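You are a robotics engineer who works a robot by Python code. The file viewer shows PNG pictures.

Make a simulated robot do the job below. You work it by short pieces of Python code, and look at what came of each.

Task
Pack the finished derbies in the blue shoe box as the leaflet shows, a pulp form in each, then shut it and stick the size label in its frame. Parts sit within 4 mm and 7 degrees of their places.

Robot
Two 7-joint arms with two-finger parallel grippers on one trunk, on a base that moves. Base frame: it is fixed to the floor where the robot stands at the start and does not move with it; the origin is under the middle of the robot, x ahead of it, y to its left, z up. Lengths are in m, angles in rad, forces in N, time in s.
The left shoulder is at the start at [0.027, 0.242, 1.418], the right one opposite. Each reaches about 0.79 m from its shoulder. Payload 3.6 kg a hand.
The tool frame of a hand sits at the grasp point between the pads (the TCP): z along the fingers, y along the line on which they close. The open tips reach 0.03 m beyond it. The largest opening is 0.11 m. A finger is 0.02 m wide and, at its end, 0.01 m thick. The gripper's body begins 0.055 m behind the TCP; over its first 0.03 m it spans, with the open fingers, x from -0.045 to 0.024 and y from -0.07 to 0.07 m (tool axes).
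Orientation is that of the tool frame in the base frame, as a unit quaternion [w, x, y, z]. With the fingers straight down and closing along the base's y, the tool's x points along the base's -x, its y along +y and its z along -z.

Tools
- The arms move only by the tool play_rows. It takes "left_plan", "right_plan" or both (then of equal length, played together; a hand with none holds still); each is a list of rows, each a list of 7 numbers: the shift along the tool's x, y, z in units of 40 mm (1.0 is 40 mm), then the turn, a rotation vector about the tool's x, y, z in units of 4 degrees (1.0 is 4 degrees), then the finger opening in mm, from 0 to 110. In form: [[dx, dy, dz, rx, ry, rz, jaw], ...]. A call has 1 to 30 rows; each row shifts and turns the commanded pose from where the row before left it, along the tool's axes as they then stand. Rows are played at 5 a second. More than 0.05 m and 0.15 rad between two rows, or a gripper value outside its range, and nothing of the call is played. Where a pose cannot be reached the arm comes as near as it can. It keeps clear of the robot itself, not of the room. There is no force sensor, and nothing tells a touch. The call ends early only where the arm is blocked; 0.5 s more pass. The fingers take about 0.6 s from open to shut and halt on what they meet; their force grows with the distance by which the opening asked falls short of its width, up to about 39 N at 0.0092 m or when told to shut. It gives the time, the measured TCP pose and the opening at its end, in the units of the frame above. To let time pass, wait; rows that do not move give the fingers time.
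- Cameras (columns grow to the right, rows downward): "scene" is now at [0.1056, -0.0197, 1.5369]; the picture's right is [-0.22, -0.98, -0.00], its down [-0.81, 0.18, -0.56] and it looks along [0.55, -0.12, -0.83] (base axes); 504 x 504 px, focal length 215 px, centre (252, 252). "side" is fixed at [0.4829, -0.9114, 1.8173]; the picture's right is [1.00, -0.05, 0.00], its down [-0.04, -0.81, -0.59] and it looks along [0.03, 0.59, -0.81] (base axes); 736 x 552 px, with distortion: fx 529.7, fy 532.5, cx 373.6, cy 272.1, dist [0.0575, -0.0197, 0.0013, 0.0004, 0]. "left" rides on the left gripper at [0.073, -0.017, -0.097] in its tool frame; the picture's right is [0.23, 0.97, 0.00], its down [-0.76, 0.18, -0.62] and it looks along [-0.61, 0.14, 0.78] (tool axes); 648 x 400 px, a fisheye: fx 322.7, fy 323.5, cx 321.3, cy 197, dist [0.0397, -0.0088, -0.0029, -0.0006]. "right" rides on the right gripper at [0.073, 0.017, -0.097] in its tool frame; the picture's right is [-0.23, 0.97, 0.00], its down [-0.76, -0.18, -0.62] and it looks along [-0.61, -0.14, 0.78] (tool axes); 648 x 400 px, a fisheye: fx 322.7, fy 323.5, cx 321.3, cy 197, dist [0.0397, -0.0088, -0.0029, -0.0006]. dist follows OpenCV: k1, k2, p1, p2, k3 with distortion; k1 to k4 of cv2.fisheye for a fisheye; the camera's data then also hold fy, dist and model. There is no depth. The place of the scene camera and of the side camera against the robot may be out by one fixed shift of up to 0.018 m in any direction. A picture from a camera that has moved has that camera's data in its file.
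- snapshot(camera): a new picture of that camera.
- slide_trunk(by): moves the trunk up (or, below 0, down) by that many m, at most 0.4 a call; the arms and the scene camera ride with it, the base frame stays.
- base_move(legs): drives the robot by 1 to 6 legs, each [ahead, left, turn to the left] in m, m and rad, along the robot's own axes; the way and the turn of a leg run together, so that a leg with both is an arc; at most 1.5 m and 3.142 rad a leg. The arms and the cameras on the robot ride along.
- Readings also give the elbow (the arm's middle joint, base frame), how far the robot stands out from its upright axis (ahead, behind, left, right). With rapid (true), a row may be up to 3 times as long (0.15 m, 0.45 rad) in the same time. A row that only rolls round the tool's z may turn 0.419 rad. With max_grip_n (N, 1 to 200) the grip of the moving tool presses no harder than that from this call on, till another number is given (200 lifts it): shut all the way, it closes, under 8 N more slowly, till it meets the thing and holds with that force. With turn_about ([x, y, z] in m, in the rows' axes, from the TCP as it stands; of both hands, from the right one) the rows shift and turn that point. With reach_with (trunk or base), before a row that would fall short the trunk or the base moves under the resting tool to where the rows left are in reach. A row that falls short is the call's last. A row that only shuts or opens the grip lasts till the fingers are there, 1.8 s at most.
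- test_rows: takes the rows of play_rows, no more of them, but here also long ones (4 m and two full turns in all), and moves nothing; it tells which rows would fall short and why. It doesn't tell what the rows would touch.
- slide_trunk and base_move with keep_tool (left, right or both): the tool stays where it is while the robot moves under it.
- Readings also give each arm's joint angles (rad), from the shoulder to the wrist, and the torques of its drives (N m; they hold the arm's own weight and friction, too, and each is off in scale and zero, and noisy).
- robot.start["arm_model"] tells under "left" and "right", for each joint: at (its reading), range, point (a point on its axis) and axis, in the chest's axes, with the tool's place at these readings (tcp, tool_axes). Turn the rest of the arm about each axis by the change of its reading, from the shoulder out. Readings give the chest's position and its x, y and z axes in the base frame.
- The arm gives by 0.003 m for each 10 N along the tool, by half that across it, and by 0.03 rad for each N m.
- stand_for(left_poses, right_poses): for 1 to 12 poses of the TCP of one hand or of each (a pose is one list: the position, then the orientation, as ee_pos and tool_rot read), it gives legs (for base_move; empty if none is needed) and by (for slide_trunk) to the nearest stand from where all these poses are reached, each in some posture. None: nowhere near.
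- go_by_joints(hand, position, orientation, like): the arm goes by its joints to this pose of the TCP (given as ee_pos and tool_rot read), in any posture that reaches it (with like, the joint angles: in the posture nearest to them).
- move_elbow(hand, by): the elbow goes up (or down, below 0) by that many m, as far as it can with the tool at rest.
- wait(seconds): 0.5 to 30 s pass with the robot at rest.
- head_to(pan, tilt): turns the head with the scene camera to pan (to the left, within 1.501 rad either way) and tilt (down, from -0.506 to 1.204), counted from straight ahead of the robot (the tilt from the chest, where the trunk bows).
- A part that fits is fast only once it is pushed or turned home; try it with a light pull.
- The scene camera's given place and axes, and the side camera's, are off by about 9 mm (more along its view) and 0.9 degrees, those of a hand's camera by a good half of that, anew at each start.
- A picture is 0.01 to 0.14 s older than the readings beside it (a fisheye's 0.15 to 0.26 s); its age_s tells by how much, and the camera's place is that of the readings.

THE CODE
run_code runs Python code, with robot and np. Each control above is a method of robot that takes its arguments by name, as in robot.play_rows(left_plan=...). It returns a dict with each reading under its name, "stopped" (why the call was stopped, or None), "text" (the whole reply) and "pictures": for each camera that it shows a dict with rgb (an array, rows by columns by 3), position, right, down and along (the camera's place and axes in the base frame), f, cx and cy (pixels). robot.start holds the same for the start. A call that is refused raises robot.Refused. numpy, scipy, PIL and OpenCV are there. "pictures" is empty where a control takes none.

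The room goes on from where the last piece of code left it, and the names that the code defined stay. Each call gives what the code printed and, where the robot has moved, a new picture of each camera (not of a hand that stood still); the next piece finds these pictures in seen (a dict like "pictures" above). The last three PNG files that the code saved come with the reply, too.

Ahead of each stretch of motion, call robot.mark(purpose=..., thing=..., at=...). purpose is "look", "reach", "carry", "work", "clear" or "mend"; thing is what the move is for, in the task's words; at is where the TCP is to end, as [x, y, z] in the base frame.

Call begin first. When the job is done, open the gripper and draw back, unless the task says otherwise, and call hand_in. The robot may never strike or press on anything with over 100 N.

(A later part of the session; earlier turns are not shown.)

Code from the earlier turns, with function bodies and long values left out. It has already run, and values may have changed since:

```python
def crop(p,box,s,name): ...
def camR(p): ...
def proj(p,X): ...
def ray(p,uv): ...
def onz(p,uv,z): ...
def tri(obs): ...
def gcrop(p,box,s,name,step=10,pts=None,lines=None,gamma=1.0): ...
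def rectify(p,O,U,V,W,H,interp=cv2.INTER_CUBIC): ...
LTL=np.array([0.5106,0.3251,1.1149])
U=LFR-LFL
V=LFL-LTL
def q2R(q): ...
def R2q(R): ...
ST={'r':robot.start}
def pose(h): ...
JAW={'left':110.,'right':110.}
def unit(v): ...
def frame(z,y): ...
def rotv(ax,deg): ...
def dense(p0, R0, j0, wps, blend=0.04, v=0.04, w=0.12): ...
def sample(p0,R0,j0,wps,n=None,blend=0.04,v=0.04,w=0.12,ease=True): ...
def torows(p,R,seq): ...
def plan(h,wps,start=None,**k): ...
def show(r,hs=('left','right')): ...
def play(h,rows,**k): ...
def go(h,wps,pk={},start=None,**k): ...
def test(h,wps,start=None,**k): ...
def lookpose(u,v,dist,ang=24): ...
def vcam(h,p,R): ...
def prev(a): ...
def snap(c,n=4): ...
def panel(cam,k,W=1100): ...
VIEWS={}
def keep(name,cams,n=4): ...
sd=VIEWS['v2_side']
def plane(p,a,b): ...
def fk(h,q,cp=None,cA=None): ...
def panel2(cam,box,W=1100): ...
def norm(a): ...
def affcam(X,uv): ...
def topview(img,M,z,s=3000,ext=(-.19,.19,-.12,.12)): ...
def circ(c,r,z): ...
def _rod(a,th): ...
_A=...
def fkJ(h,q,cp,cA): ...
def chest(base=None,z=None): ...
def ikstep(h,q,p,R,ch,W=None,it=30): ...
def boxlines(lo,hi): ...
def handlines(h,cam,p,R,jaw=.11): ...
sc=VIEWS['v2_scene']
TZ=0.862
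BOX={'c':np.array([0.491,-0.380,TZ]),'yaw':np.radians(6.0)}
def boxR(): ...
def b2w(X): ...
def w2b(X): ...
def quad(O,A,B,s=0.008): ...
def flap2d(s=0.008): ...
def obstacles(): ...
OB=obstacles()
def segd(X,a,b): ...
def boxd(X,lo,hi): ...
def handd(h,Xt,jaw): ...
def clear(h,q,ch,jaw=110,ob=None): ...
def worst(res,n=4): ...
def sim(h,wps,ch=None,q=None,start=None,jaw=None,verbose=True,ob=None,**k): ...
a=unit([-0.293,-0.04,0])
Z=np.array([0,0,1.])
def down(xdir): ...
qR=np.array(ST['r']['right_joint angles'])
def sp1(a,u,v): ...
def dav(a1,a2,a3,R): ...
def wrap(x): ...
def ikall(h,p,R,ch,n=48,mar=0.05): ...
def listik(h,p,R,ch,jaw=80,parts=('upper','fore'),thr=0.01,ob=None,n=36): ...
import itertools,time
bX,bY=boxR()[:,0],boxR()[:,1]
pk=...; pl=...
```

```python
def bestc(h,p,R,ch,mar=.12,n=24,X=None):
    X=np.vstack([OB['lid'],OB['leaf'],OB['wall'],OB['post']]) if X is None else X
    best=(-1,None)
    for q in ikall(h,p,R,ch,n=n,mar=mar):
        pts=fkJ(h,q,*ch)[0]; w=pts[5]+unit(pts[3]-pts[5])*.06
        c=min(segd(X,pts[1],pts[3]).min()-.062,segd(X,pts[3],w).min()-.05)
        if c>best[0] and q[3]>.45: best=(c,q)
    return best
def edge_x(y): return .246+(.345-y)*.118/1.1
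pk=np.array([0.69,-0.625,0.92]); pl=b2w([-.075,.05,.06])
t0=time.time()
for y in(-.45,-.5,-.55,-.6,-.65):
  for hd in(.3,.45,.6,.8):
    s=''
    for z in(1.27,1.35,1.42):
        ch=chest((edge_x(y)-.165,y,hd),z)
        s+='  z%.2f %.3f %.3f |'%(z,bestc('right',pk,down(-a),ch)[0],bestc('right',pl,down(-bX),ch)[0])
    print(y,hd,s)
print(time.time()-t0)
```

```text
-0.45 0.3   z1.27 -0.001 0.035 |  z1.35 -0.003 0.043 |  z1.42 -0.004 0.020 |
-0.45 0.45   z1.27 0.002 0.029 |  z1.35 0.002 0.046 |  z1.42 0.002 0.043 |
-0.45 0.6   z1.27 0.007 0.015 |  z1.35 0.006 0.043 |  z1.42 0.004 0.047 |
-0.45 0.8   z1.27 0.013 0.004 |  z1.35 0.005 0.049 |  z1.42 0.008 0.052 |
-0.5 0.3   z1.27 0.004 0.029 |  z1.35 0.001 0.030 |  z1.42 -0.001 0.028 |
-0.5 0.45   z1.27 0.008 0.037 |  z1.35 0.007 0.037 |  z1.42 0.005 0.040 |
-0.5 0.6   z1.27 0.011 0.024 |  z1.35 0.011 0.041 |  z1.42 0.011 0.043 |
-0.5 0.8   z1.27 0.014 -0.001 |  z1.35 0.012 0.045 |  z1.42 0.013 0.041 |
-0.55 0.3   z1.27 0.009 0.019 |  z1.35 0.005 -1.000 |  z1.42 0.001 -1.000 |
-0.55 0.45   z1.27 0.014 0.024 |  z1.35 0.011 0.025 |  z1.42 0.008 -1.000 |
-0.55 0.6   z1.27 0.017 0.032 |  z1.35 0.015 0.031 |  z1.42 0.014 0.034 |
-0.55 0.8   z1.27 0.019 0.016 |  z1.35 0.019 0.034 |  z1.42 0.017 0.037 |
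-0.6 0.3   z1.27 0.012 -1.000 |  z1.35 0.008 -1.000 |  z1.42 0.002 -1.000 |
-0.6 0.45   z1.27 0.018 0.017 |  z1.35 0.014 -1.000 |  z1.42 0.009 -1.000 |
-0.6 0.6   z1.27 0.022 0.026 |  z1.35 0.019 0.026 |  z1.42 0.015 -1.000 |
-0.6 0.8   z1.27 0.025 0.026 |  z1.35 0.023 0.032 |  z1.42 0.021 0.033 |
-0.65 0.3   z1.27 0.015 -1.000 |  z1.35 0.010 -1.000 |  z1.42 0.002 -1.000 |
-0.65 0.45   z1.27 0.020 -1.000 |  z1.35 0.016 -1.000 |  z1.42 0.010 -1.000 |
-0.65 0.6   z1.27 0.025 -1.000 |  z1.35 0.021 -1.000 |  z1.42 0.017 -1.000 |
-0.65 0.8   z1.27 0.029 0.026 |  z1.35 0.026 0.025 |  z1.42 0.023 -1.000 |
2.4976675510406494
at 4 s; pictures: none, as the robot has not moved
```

```python
baseA=(.178,-.56,.72); 
def simq(h,wps,ch,q,jaw,**k): return sim(h,wps,ch,q,jaw=jaw,verbose=False,**k)
hov=np.array([.69,-.81,1.14]); Rh=down(-a)
for z in (1.418,1.35):
    ch=chest(baseA,z); sols=ikall('right',hov,Rh,ch,n=24,mar=.15); print(z,len(sols))
    for q0 in sols:
        if q0[2]>0 : continue
        q1,e1,m1,W1=simq('right',[([.695,-.66,1.04],None),(pk+[0,0,.06],None),(pk,None)],ch,q0,110,n=10)
        if e1>1e-3: continue
        q2,e2,m2,W2=simq('right',[(pk+[0,-.0,.04],None),([.68,-.77,1.0],None),([.55,-.75,1.09],rotv(Z,30)@down(-a)),([.48,-.5,1.09],down(-bX)),(pl+[-.02,0,.15],None),(pl,None)],ch,q1,72,n=20)
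        f=lambda W:min((round(float(v[0]),3),k) for k,v in W.items() if k.split('-')[0] in('fore','upper'))
        print(q0.round(2),'|',q1.round(2),round(m1,2),f(W1),'|',q2.round(2),round(e2,3),round(m2,2),f(W2))
```

```text
1.418 37
[ 0.57  1.96 -1.19  2.09  1.89 -1.09 -2.07] | [ 0.45  1.04 -1.12  1.59  1.36 -1.25 -1.64] 0.43 (0.008, 'fore-lid') | [ 0.65  0.05 -1.05  1.04  1.11 -1.69 -2.76] 0.051 0.0 (0.006, 'fore-lid')
[ 0.57  1.96 -1.19  2.09 -1.84  1.09  0.48] | [ 0.46  1.04 -1.13  1.59 -2.47  1.25  0.81] 0.39 (0.008, 'fore-lid') | [ 0.76  0.1  -1.29  1.04 -2.8   1.58 -0.49] 0.051 0.0 (-0.015, 'fore-lid')
[ 1.17  1.92 -1.61  2.09  1.87 -1.37 -1.99] | [ 0.92  1.07 -1.77  1.59  1.42 -0.98 -1.59] 0.43 (0.012, 'fore-lid') | [ 0.89  0.12 -1.53  1.04  1.42 -1.44 -2.67] 0.05 0.0 (-0.023, 'fore-lid')
[ 1.17  1.92 -1.61  2.09 -2.05  1.37  0.38] | [ 0.92  1.07 -1.77  1.59 -2.24  0.98  1.03] 0.43 (0.012, 'fore-lid') | [ 0.93  0.12 -1.61  1.04 -2.48  1.4  -0.32] 0.05 0.0 (-0.023, 'fore-lid')
[ 1.76  1.97 -2.01  2.09  1.88 -1.67 -1.91] | [ 1.3   0.96 -2.35  1.59  1.48 -0.71 -1.54] 0.2 (0.013, 'fore-lid') | [ 1.13  0.07 -2.02  1.04  1.71 -1.13 -2.67] 0.049 0.0 (-0.018, 'upper-lid')
[ 1.76  1.97 -2.01  2.09 -2.27  1.67  0.23] | [ 1.31  0.95 -2.37  1.59 -2.02  0.7   1.25] 0.11 (0.013, 'fore-lid') | [ 1.16  0.05 -2.09  1.04 -1.97  1.09 -0.12] 0.049 0.0 (-0.014, 'fore-lid')
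[ 2.17  2.09 -2.24  2.09  1.91 -1.98 -1.82] | [ 1.38  0.9  -2.49  1.59  1.49 -0.62 -1.53] 0.0 (0.014, 'fore-lid') | [ 1.17  0.05 -2.11  1.04  1.77 -1.07 -2.68] 0.048 0.0 (-0.013, 'fore-lid')
[ 2.17  2.09 -2.24  2.09 -2.53  1.98  0.02] | [ 1.35  0.93 -2.43  1.59 -1.99  0.66  1.27] 0.0 (0.013, 'fore-lid') | [ 1.17  0.05 -2.09  1.04 -1.97  1.08 -0.12] 0.049 0.0 (-0.014, 'fore-lid')
[ 0.12  2.07 -0.93  2.09  1.95 -0.81 -2.19] | [ 0.09  0.84 -0.52  1.59  1.27 -1.56 -1.73] 0.43 (0.002, 'fore-lid') | [-1.15  2.57  0.69  1.69  1.52 -0.68 -2.2 ] 0.478 0.0 (0.004, 'fore-lid')
[ 0.12  2.07 -0.93  2.09 -1.61  0.81  0.53] | [ 0.12  0.87 -0.58  1.59 -2.75  1.52  0.53] 0.11 (0.003, 'fore-lid') | [ 0.76  0.1  -1.29  1.04 -2.8   1.58 -0.49] 0.052 0.0 (-0.015, 'fore-lid')
1.35 29
[ 0.46  2.13 -0.99  2.13  2.13 -1.14 -2.16] | [ 0.19  1.04 -0.63  1.8   1.45 -1.62 -1.56] 0.37 (0.007, 'fore-lid') | [-1.15  2.57  0.76  1.71  1.73 -0.8  -2.33] 0.4 0.0 (0.008, 'fore-lid')
[ 0.46  2.13 -0.99  2.13 -1.63  1.14  0.36] | [ 0.22  1.06 -0.68  1.8  -2.63  1.59  0.64] 0.23 (0.008, 'fore-lid') | [-1.15  2.57  0.76  1.71 -1.83  0.8   0.39] 0.4 0.0 (0.009, 'fore-lid')
[ 0.87  2.03 -1.2   2.13  2.09 -1.42 -2.01] | [ 0.62  1.19 -1.23  1.8   1.49 -1.34 -1.53] 0.37 (0.011, 'fore-lid') | [ 0.61  0.07 -0.89  1.29  1.21 -2.05 -2.59] 0.181 0.0 (-0.023, 'upper-lid')
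[ 0.87  2.03 -1.2   2.13 -1.87  1.42  0.31] | [ 0.65  1.19 -1.26  1.8  -2.4   1.33  0.87] 0.37 (0.011, 'fore-lid') | [ 0.83  0.18 -1.26  1.29 -2.86  1.82 -0.51] 0.182 0.0 (-0.025, 'fore-lid')
[ 1.38  1.98 -1.53  2.13  2.1  -1.73 -1.88] | [ 1.09  1.2  -1.81  1.8   1.51 -1.13 -1.51] 0.37 (0.012, 'fore-lid') | [ 0.95  0.21 -1.46  1.29  1.52 -1.67 -2.49] 0.182 0.0 (-0.04, 'fore-lid')
[ 1.38  1.98 -1.53  2.13 -2.1   1.73  0.2 ] | [ 1.12  1.19 -1.85  1.8  -2.24  1.12  1.02] 0.37 (0.012, 'fore-lid') | [ 1.06  0.21 -1.62  1.29 -2.46  1.54 -0.25] 0.182 0.0 (-0.042, 'fore-lid')
[ 1.92  2.01 -1.88  2.13  2.15 -2.06 -1.73] | [ 1.52  1.09 -2.4   1.8   1.54 -0.88 -1.5 ] 0.17 (0.014, 'fore-lid') | [ 1.26  0.17 -1.96  1.29  1.75 -1.27 -2.52] 0.183 0.0 (-0.046, 'upper-lid')
[ 1.92  2.01 -1.88  2.13 -2.38  2.06  0.02] | [ 1.58  1.06 -2.48  1.8  -2.03  0.83  1.21] 0.02 (0.014, 'fore-lid') | [ 1.31  0.14 -2.04  1.29 -2.02  1.21 -0.05] 0.183 0.0 (-0.047, 'upper-lid')
at 4 s; pictures: none, as the robot has not moved
```

```python
Y=np.array([0,1.,0]);Xw=np.array([1.,0,0])
tasks=[('right',pl,down(-bX)),('left',np.array([.70,.055,.92]),down(Y)),('left',b2w([.075,-.05,.06]),down(-bX)),('left',np.array([.705,-.24,.92]),down(Y)),('left',b2w([.1,-.05,.08]),down(-bX)),('left',b2w([-.1,.05,.08]),down(-bX)),('left',np.array([.67,.35,.92]),down(Y))]
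for y in(-.15,-.22,-.28,-.34):
  for hd in(-.4,-.2,0,.15):
    for z in(1.30,1.36):
        ch=chest((edge_x(y)-.165,y,hd),z)
        print(y,hd,z,' '.join('%6.3f'%bestc(h,p,R,ch)[0] for h,p,R in tasks))
```

```text
-0.15 -0.4 1.3  0.063  0.064 -1.000  0.009 -1.000  0.034  0.075
-0.15 -0.4 1.36  0.065  0.070 -1.000 -0.006 -1.000  0.036  0.065
-0.15 -0.2 1.3  0.063  0.057 -1.000 -1.000 -1.000  0.032  0.050
-0.15 -0.2 1.36  0.065  0.059 -1.000 -1.000 -1.000  0.034  0.046
-0.15 0 1.3  0.057  0.031 -1.000 -1.000 -1.000  0.027 -1.000
-0.15 0 1.36  0.065  0.028 -1.000 -1.000 -1.000  0.024 -1.000
-0.15 0.15 1.3  0.055 -1.000 -1.000 -1.000 -1.000 -1.000 -1.000
-0.15 0.15 1.36  0.065 -1.000 -1.000 -1.000 -1.000 -1.000 -1.000
-0.22 -0.4 1.3  0.059  0.059  0.077  0.026  0.077 -0.007  0.051
-0.22 -0.4 1.36  0.062  0.067  0.111  0.023  0.078  0.047  0.039
-0.22 -0.2 1.3  0.062  0.052 -1.000 -0.009 -1.000  0.033  0.026
-0.22 -0.2 1.36  0.062  0.059 -1.000 -1.000 -1.000  0.043 -1.000
-0.22 0 1.3  0.062  0.032 -1.000 -1.000 -1.000  0.039 -1.000
-0.22 0 1.36  0.063  0.032 -1.000 -1.000 -1.000  0.041 -1.000
-0.22 0.15 1.3  0.051  0.006 -1.000 -1.000 -1.000  0.037 -1.000
-0.22 0.15 1.36  0.065 -1.000 -1.000 -1.000 -1.000  0.040 -1.000
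-0.28 -0.4 1.3  0.048  0.037  0.121  0.032  0.104 -0.003 -1.000
-0.28 -0.4 1.36  0.051  0.063  0.125  0.028  0.116  0.056 -1.000
-0.28 -0.2 1.3  0.057  0.053  0.091  0.006  0.094  0.025 -1.000
-0.28 -0.2 1.36  0.060  0.055  0.116  0.001  0.110  0.053 -1.000
-0.28 0 1.3  0.057  0.030 -1.000 -0.039 -1.000  0.040 -1.000
-0.28 0 1.36  0.061  0.031 -1.000 -1.000 -1.000  0.050 -1.000
-0.28 0.15 1.3  0.059  0.006 -1.000 -1.000 -1.000  0.045 -1.000
-0.28 0.15 1.36  0.060 -1.000 -1.000 -1.000 -1.000  0.047 -1.000
-0.34 -0.4 1.3 -1.000  0.042  0.076  0.028  0.070  0.013 -1.000
-0.34 -0.4 1.36 -1.000  0.058  0.136  0.030  0.125  0.058 -1.000
-0.34 -0.2 1.3  0.037  0.039  0.130  0.012  0.120  0.028 -1.000
-0.34 -0.2 1.36  0.038  0.054  0.132  0.006  0.122  0.055 -1.000
-0.34 0 1.3  0.050  0.033  0.113 -0.021  0.110  0.035 -1.000
-0.34 0 1.36  0.055  0.025  0.123 -0.030  0.115  0.058 -1.000
-0.34 0.15 1.3  0.053 -1.000 -1.000 -1.000 -1.000  0.047 -1.000
-0.34 0.15 1.36  0.057 -1.000 -1.000 -1.000 -1.000  0.055 -1.000
at 4 s; pictures: none, as the robot has not moved
```

```python
baseA=(.187,-.62,.5); baseB=(.14,-.22,-.4)
chA=chest(baseA,1.418); chB=chest(baseB,1.335)
hov=np.array([.69,-.80,1.12]); Rh=down(-a)
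f=lambda W:min((round(float(v[0]),3),k) for k,v in W.items() if k.split('-')[0] in('fore','upper'))
for q0 in ikall('right',hov,Rh,chA,n=24,mar=.15):
    if q0[2]>0 : continue
    q1,e1,m1,W1=simq('right',[([.695,-.66,1.04],None),(pk+[0,0,.06],None),(pk,None)],chA,q0,110,n=10)
    if e1>1e-3: continue
    q2,e2,m2,W2=simq('right',[(pk+[0,-.0,.04],None),([.68,-.78,1.0],None),([.68,-.8,1.16],None)],chA,q1,72,n=10)
    p2,R2=fkJ('right',q2,*chB)[2:4]
    q3,e3,m3,W3=simq('right',[([.42,-.55,1.09],down(rotv(Z,45)@Xw)),(pl+[-.03,0,.15],down(-bX)),(pl,None)],chB,q2,72,n=20)
    print(q0.round(2),'|',round(m1,2),f(W1),'|',round(e2,3),round(m2,2),f(W2),p2.round(2),'|',q3.round(2),round(e3,3),round(m3,2),f(W3))
```

```text
[ 1.62  1.35 -2.01  1.98  1.84 -1.45 -1.71] | 0.54 (0.01, 'fore-lid') | 0.0 0.45 (0.011, 'fore-lid') [ 0.31 -0.72  1.08] | [ 1.01 -0.09 -1.58  1.16  1.56 -1.67 -3.  ] 0.408 0.0 (0.006, 'fore-lid')
[ 1.62  1.35 -2.01  1.98 -2.13  1.45  0.6 ] | 0.55 (0.01, 'fore-lid') | 0.0 0.45 (0.011, 'fore-lid') [ 0.31 -0.72  1.08] | [ 1.31 -0.16 -2.04  1.16 -1.99  1.27 -1.03] 0.0 0.24 (0.006, 'fore-lid')
[ 0.67  1.33 -0.93  1.98  1.84 -1.74 -1.64] | 0.55 (0.004, 'fore-lid') | 0.0 0.45 (0.005, 'fore-lid') [ 0.31 -0.72  1.08] | [ 1.01 -0.09 -1.58  1.16  1.56 -1.67 -3.  ] 0.408 0.0 (0.006, 'fore-lid')
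[ 0.67  1.33 -0.93  1.98 -2.37  1.74  0.44] | 0.15 (0.004, 'fore-lid') | 0.0 0.15 (0.005, 'fore-lid') [ 0.31 -0.72  1.08] | [ 1.01 -0.09 -1.58  1.16 -2.59  1.67 -1.28] 0.0 0.27 (0.006, 'fore-lid')
[ 0.26  1.16 -0.39  1.98  1.86 -2.04 -1.56] | 0.55 (-0.002, 'fore-lid') | 0.0 0.45 (-0.001, 'fore-lid') [ 0.31 -0.72  1.08] | [ 1.01 -0.09 -1.58  1.16  1.56 -1.68 -3.  ] 0.408 0.0 (0.006, 'fore-lid')
[ 0.26  1.16 -0.39  1.98 -2.65  2.04  0.22] | 0.0 (0.001, 'fore-lid') | 0.0 0.0 (0.003, 'fore-lid') [ 0.31 -0.72  1.08] | [ 0.96 -0.09 -1.52  1.16 -2.68  1.73 -1.33] 0.0 0.18 (0.006, 'fore-lid')
[ 0.15  0.95 -0.14  1.98  1.91 -2.36 -1.46] | 0.47 (-0.007, 'fore-lid') | 0.0 0.45 (-0.007, 'fore-lid') [ 0.31 -0.72  1.08] | [ 1.01 -0.09 -1.58  1.16  1.56 -1.68 -3.  ] 0.408 0.0 (0.006, 'fore-lid')
at 4 s; pictures: none, as the robot has not moved
```

```python
cands=[q for q in ikall('right',hov,Rh,chA,n=96,mar=.15) if q[2]<0 and q[4]<0]
for q in cands: print(q.round(2),fkJ('right',q,*chA)[0][3].round(3))
qh=min(cands,key=lambda q:abs(q[2]+1.7))
ch0=chest(); qR=np.array(ST['r']['right_joint angles'])
for t in np.linspace(0,1,11):
    q=qR+(qh-qR)*t; pts,_,p,R,_=fkJ('right',q,*ch0); print(p.round(3),R[:,2].round(2),R[:,0].round(2),pts[3].round(2),worst(clear('right',q,ch0),2))
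```

```text
[ 1.81  1.32 -2.24  1.98 -2.07  1.38  0.64] [ 0.559 -1.03   1.427]
[ 1.62  1.35 -2.01  1.98 -2.13  1.45  0.6 ] [ 0.555 -1.034  1.413]
[ 1.38  1.37 -1.74  1.98 -2.19  1.52  0.57] [ 0.551 -1.038  1.398]
[ 1.11  1.37 -1.44  1.98 -2.25  1.59  0.53] [ 0.547 -1.04   1.384]
[ 0.87  1.35 -1.16  1.98 -2.31  1.66  0.48] [ 0.542 -1.042  1.369]
[ 0.67  1.33 -0.93  1.98 -2.37  1.74  0.44] [ 0.538 -1.042  1.354]
[ 0.52  1.29 -0.74  1.98 -2.43  1.81  0.39] [ 0.533 -1.041  1.34 ]
[ 0.4   1.25 -0.6   1.98 -2.5   1.88  0.34] [ 0.529 -1.04   1.325]
[ 0.32  1.21 -0.48  1.98 -2.57  1.96  0.28] [ 0.524 -1.037  1.311]
[ 0.26  1.16 -0.39  1.98 -2.65  2.04  0.22] [ 0.52  -1.034  1.296]
[-0.82  2.41 -0.04  1.98 -1.34  0.57  0.76] [ 0.593 -0.913  1.558]
[ 0.177 -0.674  1.175] [-0.  0. -1.] [-1. -0.  0.] [ 0.25 -0.41  1.27] [('upper-box', 0.266), ('fore-box', 0.278)]
[ 0.116 -0.692  1.305] [-0.46 -0.19 -0.87] [-0.89  0.16  0.43] [ 0.24 -0.43  1.29] [('upper-box', 0.29), ('upper-lid', 0.296)]
[ 0.079 -0.654  1.45 ] [-0.81 -0.22 -0.54] [-0.58  0.46  0.67] [ 0.24 -0.45  1.32] [('upper-lid', 0.304), ('upper-box', 0.313)]
[ 0.081 -0.56   1.573] [-0.98 -0.03 -0.19] [-0.15  0.75  0.64] [ 0.23 -0.46  1.34] [('upper-lid', 0.315), ('fore-lid', 0.327)]
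[ 0.123 -0.434  1.637] [-0.95  0.3   0.03] [0.29 0.87 0.39] [ 0.23 -0.48  1.35] [('upper-lid', 0.328), ('fore-lid', 0.339)]
[ 0.195 -0.313  1.628] [-0.77  0.64  0.03] [0.64 0.77 0.05] [ 0.21 -0.49  1.37] [('upper-lid', 0.343), ('fore-lid', 0.344)]
[ 0.276 -0.232  1.552] [-0.52  0.84 -0.17] [ 0.85  0.48 -0.23] [ 0.2  -0.5   1.38] [('cam-lid', 0.306), ('fore-lid', 0.327)]
[ 0.342 -0.211  1.434] [-0.28  0.83 -0.48] [ 0.93  0.11 -0.35] [ 0.18 -0.51  1.39] [('cam-lid', 0.206), ('body-lid', 0.259)]
[ 0.377 -0.245  1.306] [-0.13  0.63 -0.76] [ 0.93 -0.19 -0.31] [ 0.17 -0.52  1.39] [('cam-lid', 0.138), ('fing-lid', 0.182)]
[ 0.375 -0.316  1.193] [-0.06  0.32 -0.94] [ 0.92 -0.35 -0.17] [ 0.14 -0.53  1.39] [('cam-lid', 0.13), ('body-lid', 0.164)]
[ 0.34  -0.399  1.107] [-0.04  0.   -1.  ] [ 0.93 -0.36 -0.04] [ 0.12 -0.54  1.39] [('fing-box', 0.103), ('cam-lid', 0.17)]
at 4 s; pictures: none, as the robot has not moved
```

```python
RzA=rotv(Z,np.degrees(baseA[2]))
p_r=np.array([.27,-.48,1.15]); R_r=RzA.T@down(-a)
print('world at A',RzA@p_r+[baseA[0],baseA[1],0])
cands=[q for q in ikall('right',p_r,R_r,ch0,n=192,mar=.15) if q[2]<0 and q[4]<0]
qh=min(cands,key=lambda q:abs(q[2]+1.75)); print(qh,fkJ('right',qh,*ch0)[0][3])
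q1,e1,m1,W1=sim('right',[([.695,-.66,1.04],None),(pk+[0,0,.06],None),(pk,None)],chA,qh)
robot.mark(purpose='reach',thing='left derby',at=p_r.tolist())
try:
    r=robot.go_by_joints(hand='right',position=p_r.tolist(),orientation=R2q(R_r),like=qh.tolist()); show(r); print(r['text'][-300:])
except robot.Refused as e: print('refused',e)
```

```text
world at A [ 0.6541 -0.9118  1.15  ]
[ 1.5392  1.7478 -1.7965  2.1008 -2.1754  1.5854  0.2635] [-0.0002 -0.5535  1.4128]
12 rows err 0.0000 lim 0.41 dq 0.14 q [ 1.07  0.63 -1.86  1.34 -2.21  1.07  0.97] elbow [ 0.612 -0.846  1.287] [('wrist-lid', -0.001, 11), ('fore-lid', 0.005, 11), ('body-lid', 0.016, 9), ('flange-lid', 0.022, 11), ('fing-table', 0.027, 11)]
t 8.3 stopped: stopped (left hand): the arm was blocked; the commanded pose is now the measured one base [-0.0028, 0.0003, 0.004] chest [0.007, 0.0003, 1.4187]
left [0.4276, 0.191, 1.0514] [0.313, -0.064, 0.947, 0.019] open 0.1101 elbow [0.2279, 0.4399, 1.283] q [1.004, 0.787, -1.634, 2.042, 0.785, -1.587, 2.094] tq [12.19, 2.68, 6.36, 2.96, -0.4, -0.33, -0.01]
right [0.2396, -0.3778, 1.1988] [-0.508, 0.831, -0.07, -0.218] open 0.1097 elbow [0.0491, -0.5531, 1.4249] q [0.185, 1.649, -0.717, 1.765, -1.007, 1.789, -0.637] tq [4.74, 13.38, 5.92, 0.66, 0.84, 0.56, -0.04]
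0028, 0.0003, 0.004]
stands out: [0.461, 0.27, 0.505, 0.623]
chest position: [0.007, 0.0003, 1.4187]
chest axes: [[0.9998, 0.0, -0.0194], [0.0, 1.0, 0.0006], [0.0194, -0.0006, 0.9998]]
head pan, tilt: [-0.22, 0.976]
stopped (left hand): the arm was blocked; the commanded pose is now the measured one
at 8 s; pictures: scene, right, side
```

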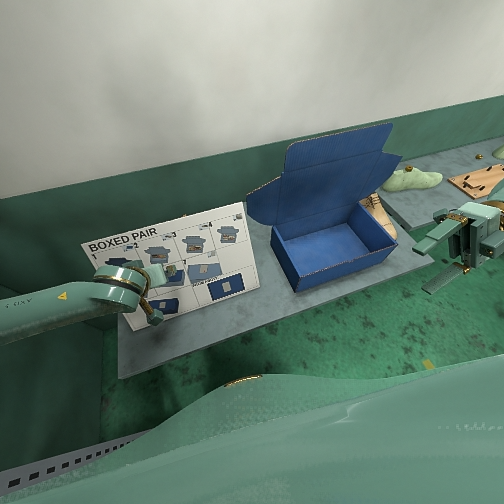

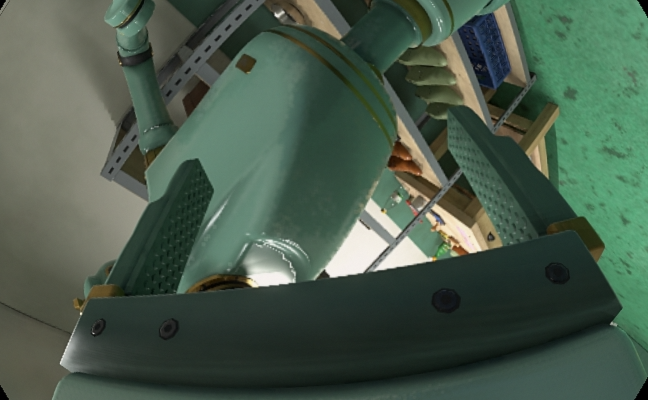

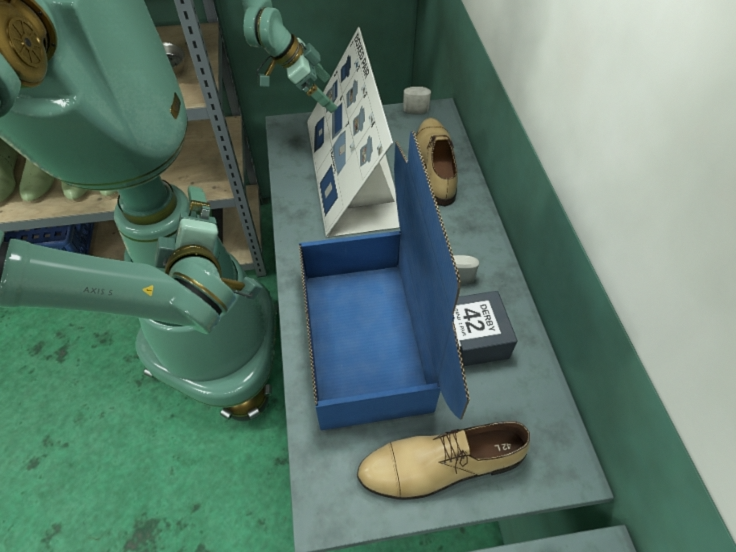

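```python
OB['post']=np.vstack([quad((.09,.41,.8),(0.025,.0,0),(0,0,.9),.012),quad((.115,.41,.8),(0,.03,0),(0,0,.9),.012)])
print(worst(clear('left',ST['r']['left_joint angles'],chest())))
q,e,m,W=sim('right',[(p_r,R_r)])
sim('right',[([.695,-.66,1.04],None),(pk+[0,0,.06],None),(pk,None)],chA,q)
pL,RL=pose('left')
for tgt,ang in(([.38,.12,1.2],120),([.36,.08,1.22],120),([.40,.15,1.22],110)):
    Rp=down([np.cos(np.radians(ang)),np.sin(np.radians(ang)),0])
    q,e,m,W=sim('left',[(pL+[-.02,-.04,.04],None),(tgt,Rp)])
    for b,z in((baseA,1.418),(baseB,1.418),(baseB,1.335)):
        c=chest(b,z); print('   ',fkJ('left',q,*c)[2].round(3),worst(clear('left',q,c),2))
```

```text
[('upper-post', -0.006), ('fing-leaf', 0.022), ('fore-post', 0.061), ('body-leaf', 0.092)]
12 rows err 0.0000 lim 0.41 dq 0.15 q [ 0.01  1.96 -0.58  2.1  -1.76  1.03  0.47] elbow [ 0.051 -0.536  1.521] [('fing-box', 0.17, 11), ('cam-box', 0.211, 0), ('body-box', 0.235, 0), ('cam-lid', 0.25, 2), ('fing-table', 0.259, 11)]
12 rows err 0.3191 lim 0.00 dq 0.48 q [-1.15  2.57  0.38  1.62 -1.77  0.4   1.56] elbow [ 0.629 -0.837  1.508] [('cam-wall', 0.035, 11), ('body-lid', 0.048, 5), ('fing-lid', 0.048, 5), ('fing-wall', 0.057, 11), ('flange-lid', 0.071, 6)]
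14 rows err 0.0000 lim 0.33 dq 0.15 q [ 1.48  0.61 -1.54  1.99  2.1  -1.92  0.96] elbow [0.297 0.397 1.39 ] [('upper-post', -0.001, 0), ('fing-leaf', 0.036, 0), ('fore-post', 0.067, 0), ('body-leaf', 0.106, 0), ('flange-leaf', 0.137, 0)]
    [ 0.473 -0.327  1.214] [('fing-lid', 0.066), ('body-lid', 0.066)]
    [ 0.547 -0.262  1.214] [('body-lid', 0.002), ('fing-lid', 0.015)]
    [ 0.547 -0.262  1.131] [('body-lid', -0.016), ('flange-lid', 0.005)]
14 rows err 0.0000 lim 0.31 dq 0.16 q [ 1.51  0.5  -1.51  2.01  2.17 -1.98  1.12] elbow [0.314 0.366 1.398] [('upper-post', -0.001, 0), ('fing-leaf', 0.036, 0), ('fore-post', 0.067, 0), ('body-leaf', 0.106, 0), ('flange-leaf', 0.137, 0)]
    [ 0.474 -0.372  1.233] [('fing-lid', 0.07), ('body-lid', 0.073)]
    [ 0.513 -0.291  1.233] [('fing-lid', 0.005), ('body-lid', 0.03)]
    [ 0.513 -0.291  1.15 ] [('fing-lid', 0.005), ('body-lid', 0.021)]
15 rows err 0.0000 lim 0.32 dq 0.15 q [ 1.54  0.68 -1.54  1.95  2.16 -1.93  0.68] elbow [0.287 0.416 1.406] [('upper-post', -0.001, 0), ('fing-leaf', 0.036, 0), ('fore-post', 0.067, 0), ('body-leaf', 0.106, 0), ('flange-leaf', 0.137, 0)]
    [ 0.476 -0.292  1.235] [('fing-lid', 0.052), ('body-lid', 0.061)]
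    [ 0.577 -0.242  1.235] [('body-lid', 0.021), ('fing-lid', 0.045)]
    [ 0.577 -0.242  1.152] [('flange-lid', -0.026), ('body-lid', -0.011)]
at 8 s; pictures: none, as the robot has not moved
```

```python
for tgt,ang in(([.31,.08,1.24],140),([.33,.05,1.24],140)):
    Rp=down([np.cos(np.radians(ang)),np.sin(np.radians(ang)),0])
    q,e,m,W=sim('left',[(pL+[-.015,-.05,.04],None),(tgt,Rp)]); print(worst(clear('left',q,chest()),2))
    for b,z in((baseA,1.418),(baseB,1.418),(baseB,1.335)):
        c=chest(b,z); print('   ',fkJ('left',q,*c)[2].round(3),worst(clear('left',q,c),2))
for pr in([.33,-.42,1.13],[.32,-.46,1.10],[.35,-.45,1.13]):
    pr=np.array(pr); print('world',RzA@pr+[baseA[0],baseA[1],0])
    q,e,m,W=sim('right',[(pr,R_r)])
    sim('right',[([.695,-.66,1.04],None),(pk+[0,0,.06],None),(pk,None)],chA,q)
    def twist(b0,b1):
        th=b1[2]-b0[2]; D=rotv(Z,-np.degrees(b0[2]))[:2,:2]@(np.array(b1[:2])-b0[:2])
        Vm=np.eye(2) if abs(th)<1e-6 else np.array([[np.sin(th),-(1-np.cos(th))],[1-np.cos(th),np.sin(th)]])/th
        return np.r_[np.linalg.solve(Vm,D),th]
    def along(b0,leg,t):
        th=leg[2]*t; Vm=np.eye(2) if abs(th)<1e-6 else np.array([[np.sin(th),-(1-np.cos(th))],[1-np.cos(th),np.sin(th)]])/th
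        return np.r_[np.array(b0[:2])+rotv(Z,np.degrees(b0[2]))[:2,:2]@Vm@leg[:2]*t,b0[2]+th]
    leg=twist(ST['r']['robot x, y, heading'],baseA)
    print(leg,min(worst(clear('right',q,chest(along(ST['r']['robot x, y, heading'],leg,t),1.418)),1)[0][::-1] for t in np.linspace(0,1,21)))
```

```text
12 rows err 0.0000 lim 0.26 dq 0.15 q [ 1.53  0.51 -1.47  2.19  2.25 -2.05  1.67] elbow [0.313 0.368 1.403] [('upper-post', 0.0, 0), ('fing-leaf', 0.034, 0), ('fore-post', 0.068, 0), ('body-leaf', 0.103, 0), ('flange-leaf', 0.135, 0)]
[('upper-post', 0.056), ('fore-post', 0.152)]
    [ 0.43  -0.397  1.251] [('body-lid', 0.129), ('fing-lid', 0.136)]
    [ 0.466 -0.271  1.251] [('fing-lid', 0.05), ('body-lid', 0.072)]
    [ 0.466 -0.271  1.168] [('fing-lid', 0.05), ('body-lid', 0.06)]
12 rows err 0.0000 lim 0.31 dq 0.16 q [ 1.52  0.4  -1.46  2.06  2.25 -2.06  1.65] elbow [0.324 0.338 1.401] [('upper-post', 0.0, 0), ('fing-leaf', 0.034, 0), ('fore-post', 0.068, 0), ('body-leaf', 0.103, 0), ('flange-leaf', 0.135, 0)]
[('upper-post', 0.071), ('fore-post', 0.171)]
    [ 0.462 -0.413  1.252] [('body-lid', 0.102), ('fing-lid', 0.106)]
    [ 0.473 -0.307  1.252] [('fing-lid', 0.047), ('body-lid', 0.07)]
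    [ 0.473 -0.307  1.169] [('fing-lid', 0.047), ('fore-lid', 0.052)]
world [ 0.678  -0.8304  1.13  ]
12 rows err 0.0001 lim 0.48 dq 0.20 q [ 0.34  1.39 -0.54  2.03 -2.36  1.76  0.37] elbow [ 0.072 -0.545  1.36 ] [('fing-box', 0.129, 11), ('cam-lid', 0.187, 11), ('cam-box', 0.209, 0), ('body-box', 0.212, 11), ('wrist-lid', 0.215, 11)]
10 rows err 0.0001 lim 0.00 dq 0.13 q [ 0.53  0.55 -0.93  1.34 -2.86  1.59  0.49] elbow [ 0.538 -0.865  1.19 ] [('fore-lid', -0.002, 9), ('wrist-lid', -0.001, 9), ('body-lid', 0.016, 7), ('flange-lid', 0.022, 9), ('fing-table', 0.027, 9)]
[ 0.0294 -0.6547  0.496 ] (0.046, 'fing-lid')
world [ 0.6884 -0.8703  1.1   ]
12 rows err 0.0000 lim 0.57 dq 0.18 q [ 0.22  1.47 -0.55  1.94 -2.24  1.52  0.36] elbow [ 0.06  -0.55   1.379] [('fing-box', 0.103, 11), ('body-box', 0.184, 11), ('cam-lid', 0.201, 11), ('cam-box', 0.208, 0), ('fing-table', 0.208, 11)]
11 rows err 0.0001 lim 0.00 dq 0.14 q [ 0.53  0.55 -0.93  1.34 -2.86  1.59  0.49] elbow [ 0.538 -0.865  1.19 ] [('fore-lid', -0.002, 10), ('wrist-lid', -0.001, 10), ('body-lid', 0.016, 8), ('flange-lid', 0.022, 10), ('fing-table', 0.027, 10)]
[ 0.0294 -0.6547  0.496 ] (0.071, 'fing-lid')
world [ 0.7099 -0.8471  1.13  ]
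12 rows err 0.0000 lim 0.51 dq 0.18 q [ 0.41  1.37 -0.57  1.9  -2.35  1.77  0.25] elbow [ 0.079 -0.544  1.356] [('fing-box', 0.127, 11), ('cam-lid', 0.17, 11), ('wrist-lid', 0.199, 11), ('body-lid', 0.206, 11), ('cam-box', 0.209, 0)]
10 rows err 0.0001 lim 0.00 dq 0.12 q [ 0.53  0.55 -0.93  1.34 -2.86  1.59  0.49] elbow [ 0.538 -0.865  1.19 ] [('fore-lid', -0.002, 9), ('wrist-lid', -0.001, 9), ('body-lid', 0.016, 7), ('flange-lid', 0.022, 9), ('fing-table', 0.027, 9)]
[ 0.0294 -0.6547  0.496 ] (0.041, 'fing-lid')
at 8 s; pictures: none, as the robot has not moved
```

```python
tgt=[.32,.07,1.24]; Rp=down([np.cos(np.radians(140)),np.sin(np.radians(140)),0])
robot.mark(purpose='mend',thing='left arm off the rack post',at=tgt)
r=go('left',[(pL+[-.015,-.05,.04],None),(tgt,Rp)])
assert not r['stopped']
p_r=np.array([.32,-.46,1.13])
cands=[q for q in ikall('right',p_r,R_r,chest(),n=192,mar=.15) if q[2]<0 and q[4]<0]
qh=min(cands,key=lambda q:abs(q[2]+1.8)); print(qh)
robot.mark(purpose='reach',thing='left derby',at=p_r.tolist())
r=robot.go_by_joints(hand='right',position=p_r.tolist(),orientation=R2q(R_r),like=qh.tolist()); show(r)
keep('v3',('left','right','scene','side'))
```

```text
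t 11.2 stopped: None base [-0.0028, 0.0003, 0.004] chest [0.0076, -0.0012, 1.4178]
left [0.3189, 0.0716, 1.2423] [0.001, 0.343, 0.939, 0.0] open 0.1101 elbow [0.319, 0.3603, 1.4077] q [1.543, 0.48, -1.475, 2.152, 2.251, -2.03, 1.649] tq [13.6, -0.22, 6.98, -0.11, -0.03, 0.09, -0.01]
[ 1.2462  1.5518 -1.5491  1.9834 -2.1539  1.5217  0.3718]
t 13.8 stopped: None base [-0.0028, 0.0003, 0.004] chest [0.0059, -0.0015, 1.423]
left [0.3189, 0.0715, 1.2423] [0.003, 0.342, 0.94, -0.001] open 0.1101 elbow [0.3162, 0.3608, 1.4074] q [1.529, 0.48, -1.477, 2.152, 2.236, -2.028, 1.646] tq [14.43, -0.2, 6.95, -0.06, 0.01, 0.02, 0.0]
right [0.3202, -0.4594, 1.1289] [-0.002, 0.983, -0.181, 0.0] open 0.1097 elbow [0.0578, -0.5524, 1.4039] q [0.447, 1.536, -0.75, 1.974, -2.176, 1.531, 0.361] tq [5.74, 11.52, 6.41, 1.33, 0.09, -0.18, 0.03]
at 14 s; pictures: scene, right, left, side
```

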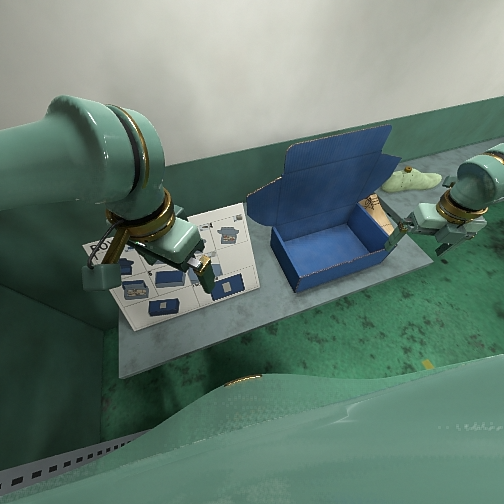

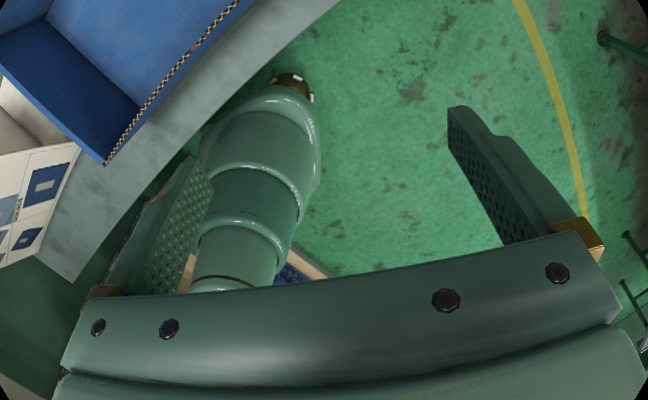

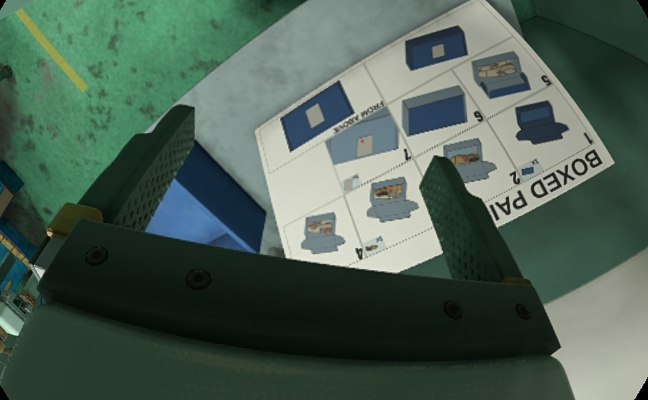

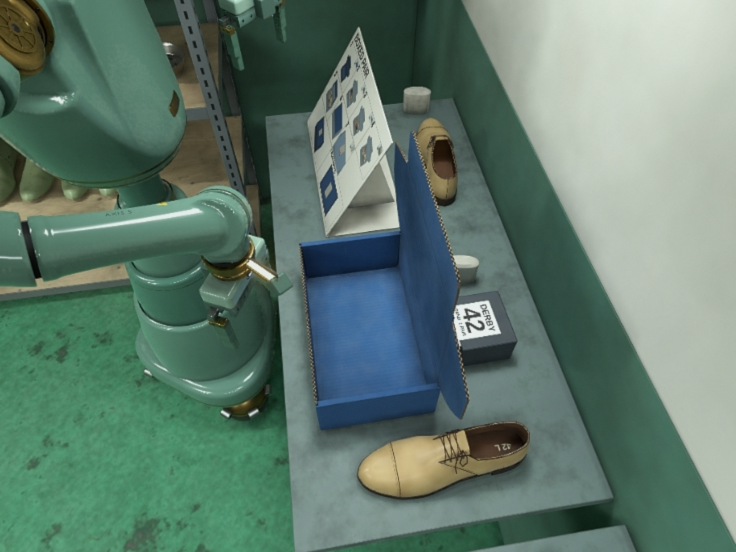

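```python
qR=np.array(ST['r']['right_joint angles']); qL=np.array(ST['r']['left_joint angles'])
for bA in ((.187,-.62,.5),(.19,-.64,.55),(.19,-.66,.6)):
    c=chest(bA,1.42); print(bA,fkJ('right',qR,*c)[2].round(3))
    sim('right',[([.695,-.66,1.04],down(-a)),(pk+[0,0,.06],None),(pk,None)],c,qR)
    leg=twist(ST['r']['robot x, y, heading'],bA)
    for h,q in(('right',qR),('left',qL)):
        print(leg,min(worst(clear(h,q,chest(along(ST['r']['robot x, y, heading'],leg,t),1.42)),1)[0][::-1] for t in np.linspace(0,1,21)))
```

```text
(0.187, -0.62, 0.5) [ 0.7   -0.863  1.139]
11 rows err 0.0000 lim 0.07 dq 0.13 q [ 0.58  0.55 -0.99  1.3  -2.8   1.58  0.49] elbow [ 0.546 -0.86   1.199] [('fore-lid', 0.002, 10), ('wrist-lid', 0.006, 10), ('body-lid', 0.02, 8), ('fing-table', 0.028, 10), ('flange-lid', 0.029, 9)]
[ 0.0294 -0.6547  0.496 ] (0.072, 'fing-lid')
[ 0.0294 -0.6547  0.496 ] (0.059, 'upper-post')
(0.19, -0.64, 0.55) [ 0.715 -0.857  1.139]
11 rows err 0.0000 lim 0.06 dq 0.13 q [ 0.56  0.56 -0.99  1.32 -2.8   1.59  0.55] elbow [ 0.559 -0.868  1.198] [('fore-lid', 0.005, 10), ('wrist-lid', 0.006, 10), ('body-lid', 0.02, 8), ('fing-table', 0.028, 10), ('flange-lid', 0.029, 9)]
[ 0.0105 -0.677   0.546 ] (0.067, 'fing-lid')
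[ 0.0105 -0.677   0.546 ] (0.059, 'upper-post')
(0.19, -0.66, 0.6) [ 0.725 -0.85   1.139]
11 rows err 0.0000 lim 0.07 dq 0.13 q [ 0.56  0.57 -0.98  1.33 -2.8   1.58  0.59] elbow [ 0.57  -0.873  1.199] [('fore-lid', 0.006, 10), ('wrist-lid', 0.006, 10), ('body-lid', 0.02, 8), ('fing-table', 0.028, 10), ('flange-lid', 0.029, 9)]
[-0.0125 -0.698   0.596 ] (0.064, 'fing-lid')
[-0.0125 -0.698   0.596 ] (0.059, 'upper-post')
at 14 s; pictures: none, as the robot has not moved
```

```python
baseA=(.188,-.64,.55)
leg=twist(ST['r']['robot x, y, heading'],baseA)
robot.mark(purpose='reach',thing='left derby',at=[.715,-.857,1.139])
r=robot.base_move(legs=[leg.tolist()]); show(r); print(r['text'][-330:])
keep('v4',('left','right','scene','side'))
```

```text
t 19.0 stopped: None base [0.1891, -0.6515, 0.54] chest [0.1947, -0.6464, 1.4225]
left [0.4242, -0.4261, 1.2417] [0.003, 0.079, 0.997, 0.0] open 0.1101 elbow [0.2777, -0.1799, 1.4087] q [1.529, 0.48, -1.478, 2.152, 2.236, -2.028, 1.646] tq [14.03, 0.58, 7.4, -0.08, 0.05, 0.02, -0.06]
right [0.6977, -0.8795, 1.1302] [-0.002, 0.996, 0.087, 0.0] open 0.1097 elbow [0.5228, -1.095, 1.4041] q [0.447, 1.536, -0.75, 1.97, -2.175, 1.531, 0.36] tq [6.22, 11.26, 6.51, 1.32, -0.03, -0.09, 0.05]
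_elbow: [0.5228, -1.095, 1.4041]
trunk travel left (down, up): [-0.537, 0.226]
robot x, y, heading: [0.1891, -0.6515, 0.54]
stands out: [0.409, 0.279, 0.42, 0.615]
chest position: [0.1947, -0.6464, 1.4225]
chest axes: [[0.8579, 0.5135, -0.0181], [-0.5136, 0.8581, -0.0002], [0.0154, 0.0095, 0.9998]]
head pan, tilt: [-0.22, 0.976]
at 19 s; pictures: scene, right, left, side
```

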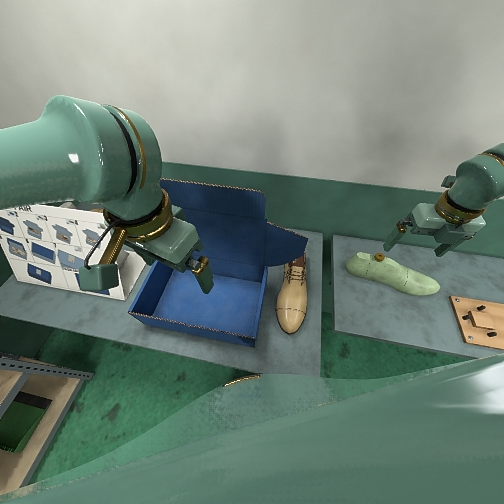

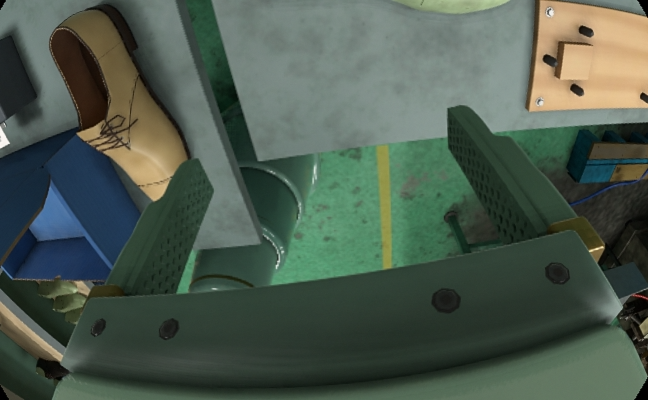

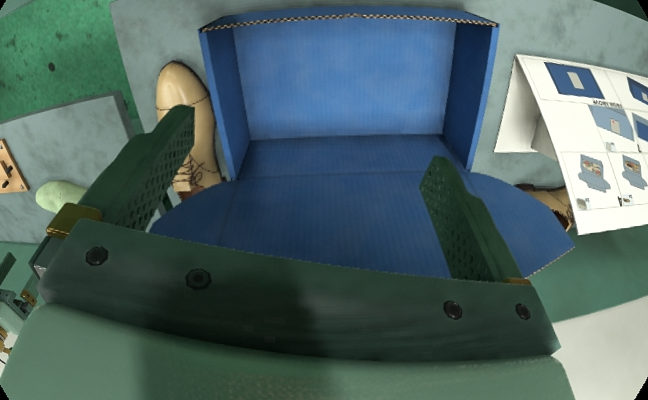

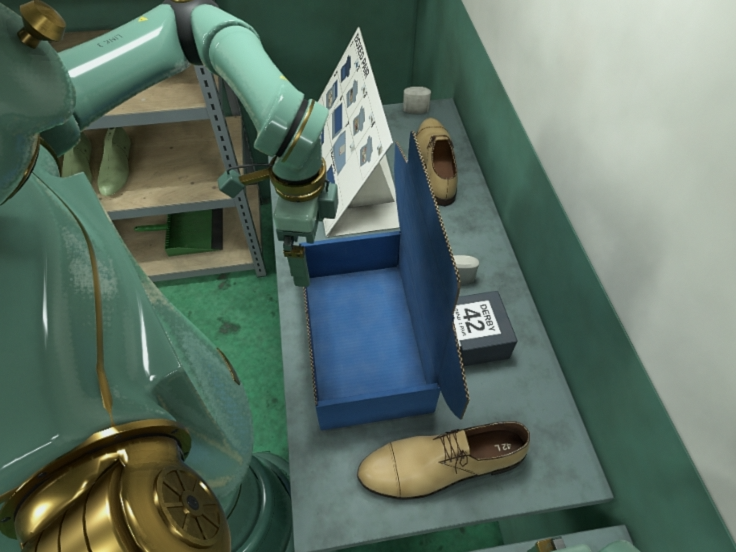

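```python
gcrop(VIEWS['v4_left'],(140,0,370,220),5,'a.png',gamma=.8)
gcrop(VIEWS['v4_left'],(420,0,648,290),4,'b.png',gamma=.8)
gcrop(VIEWS['v4_right'],(0,0,280,290),4,'c.png',gamma=.8)
```

```text
at 19 s; pictures: a.png, b.png, c.png
```

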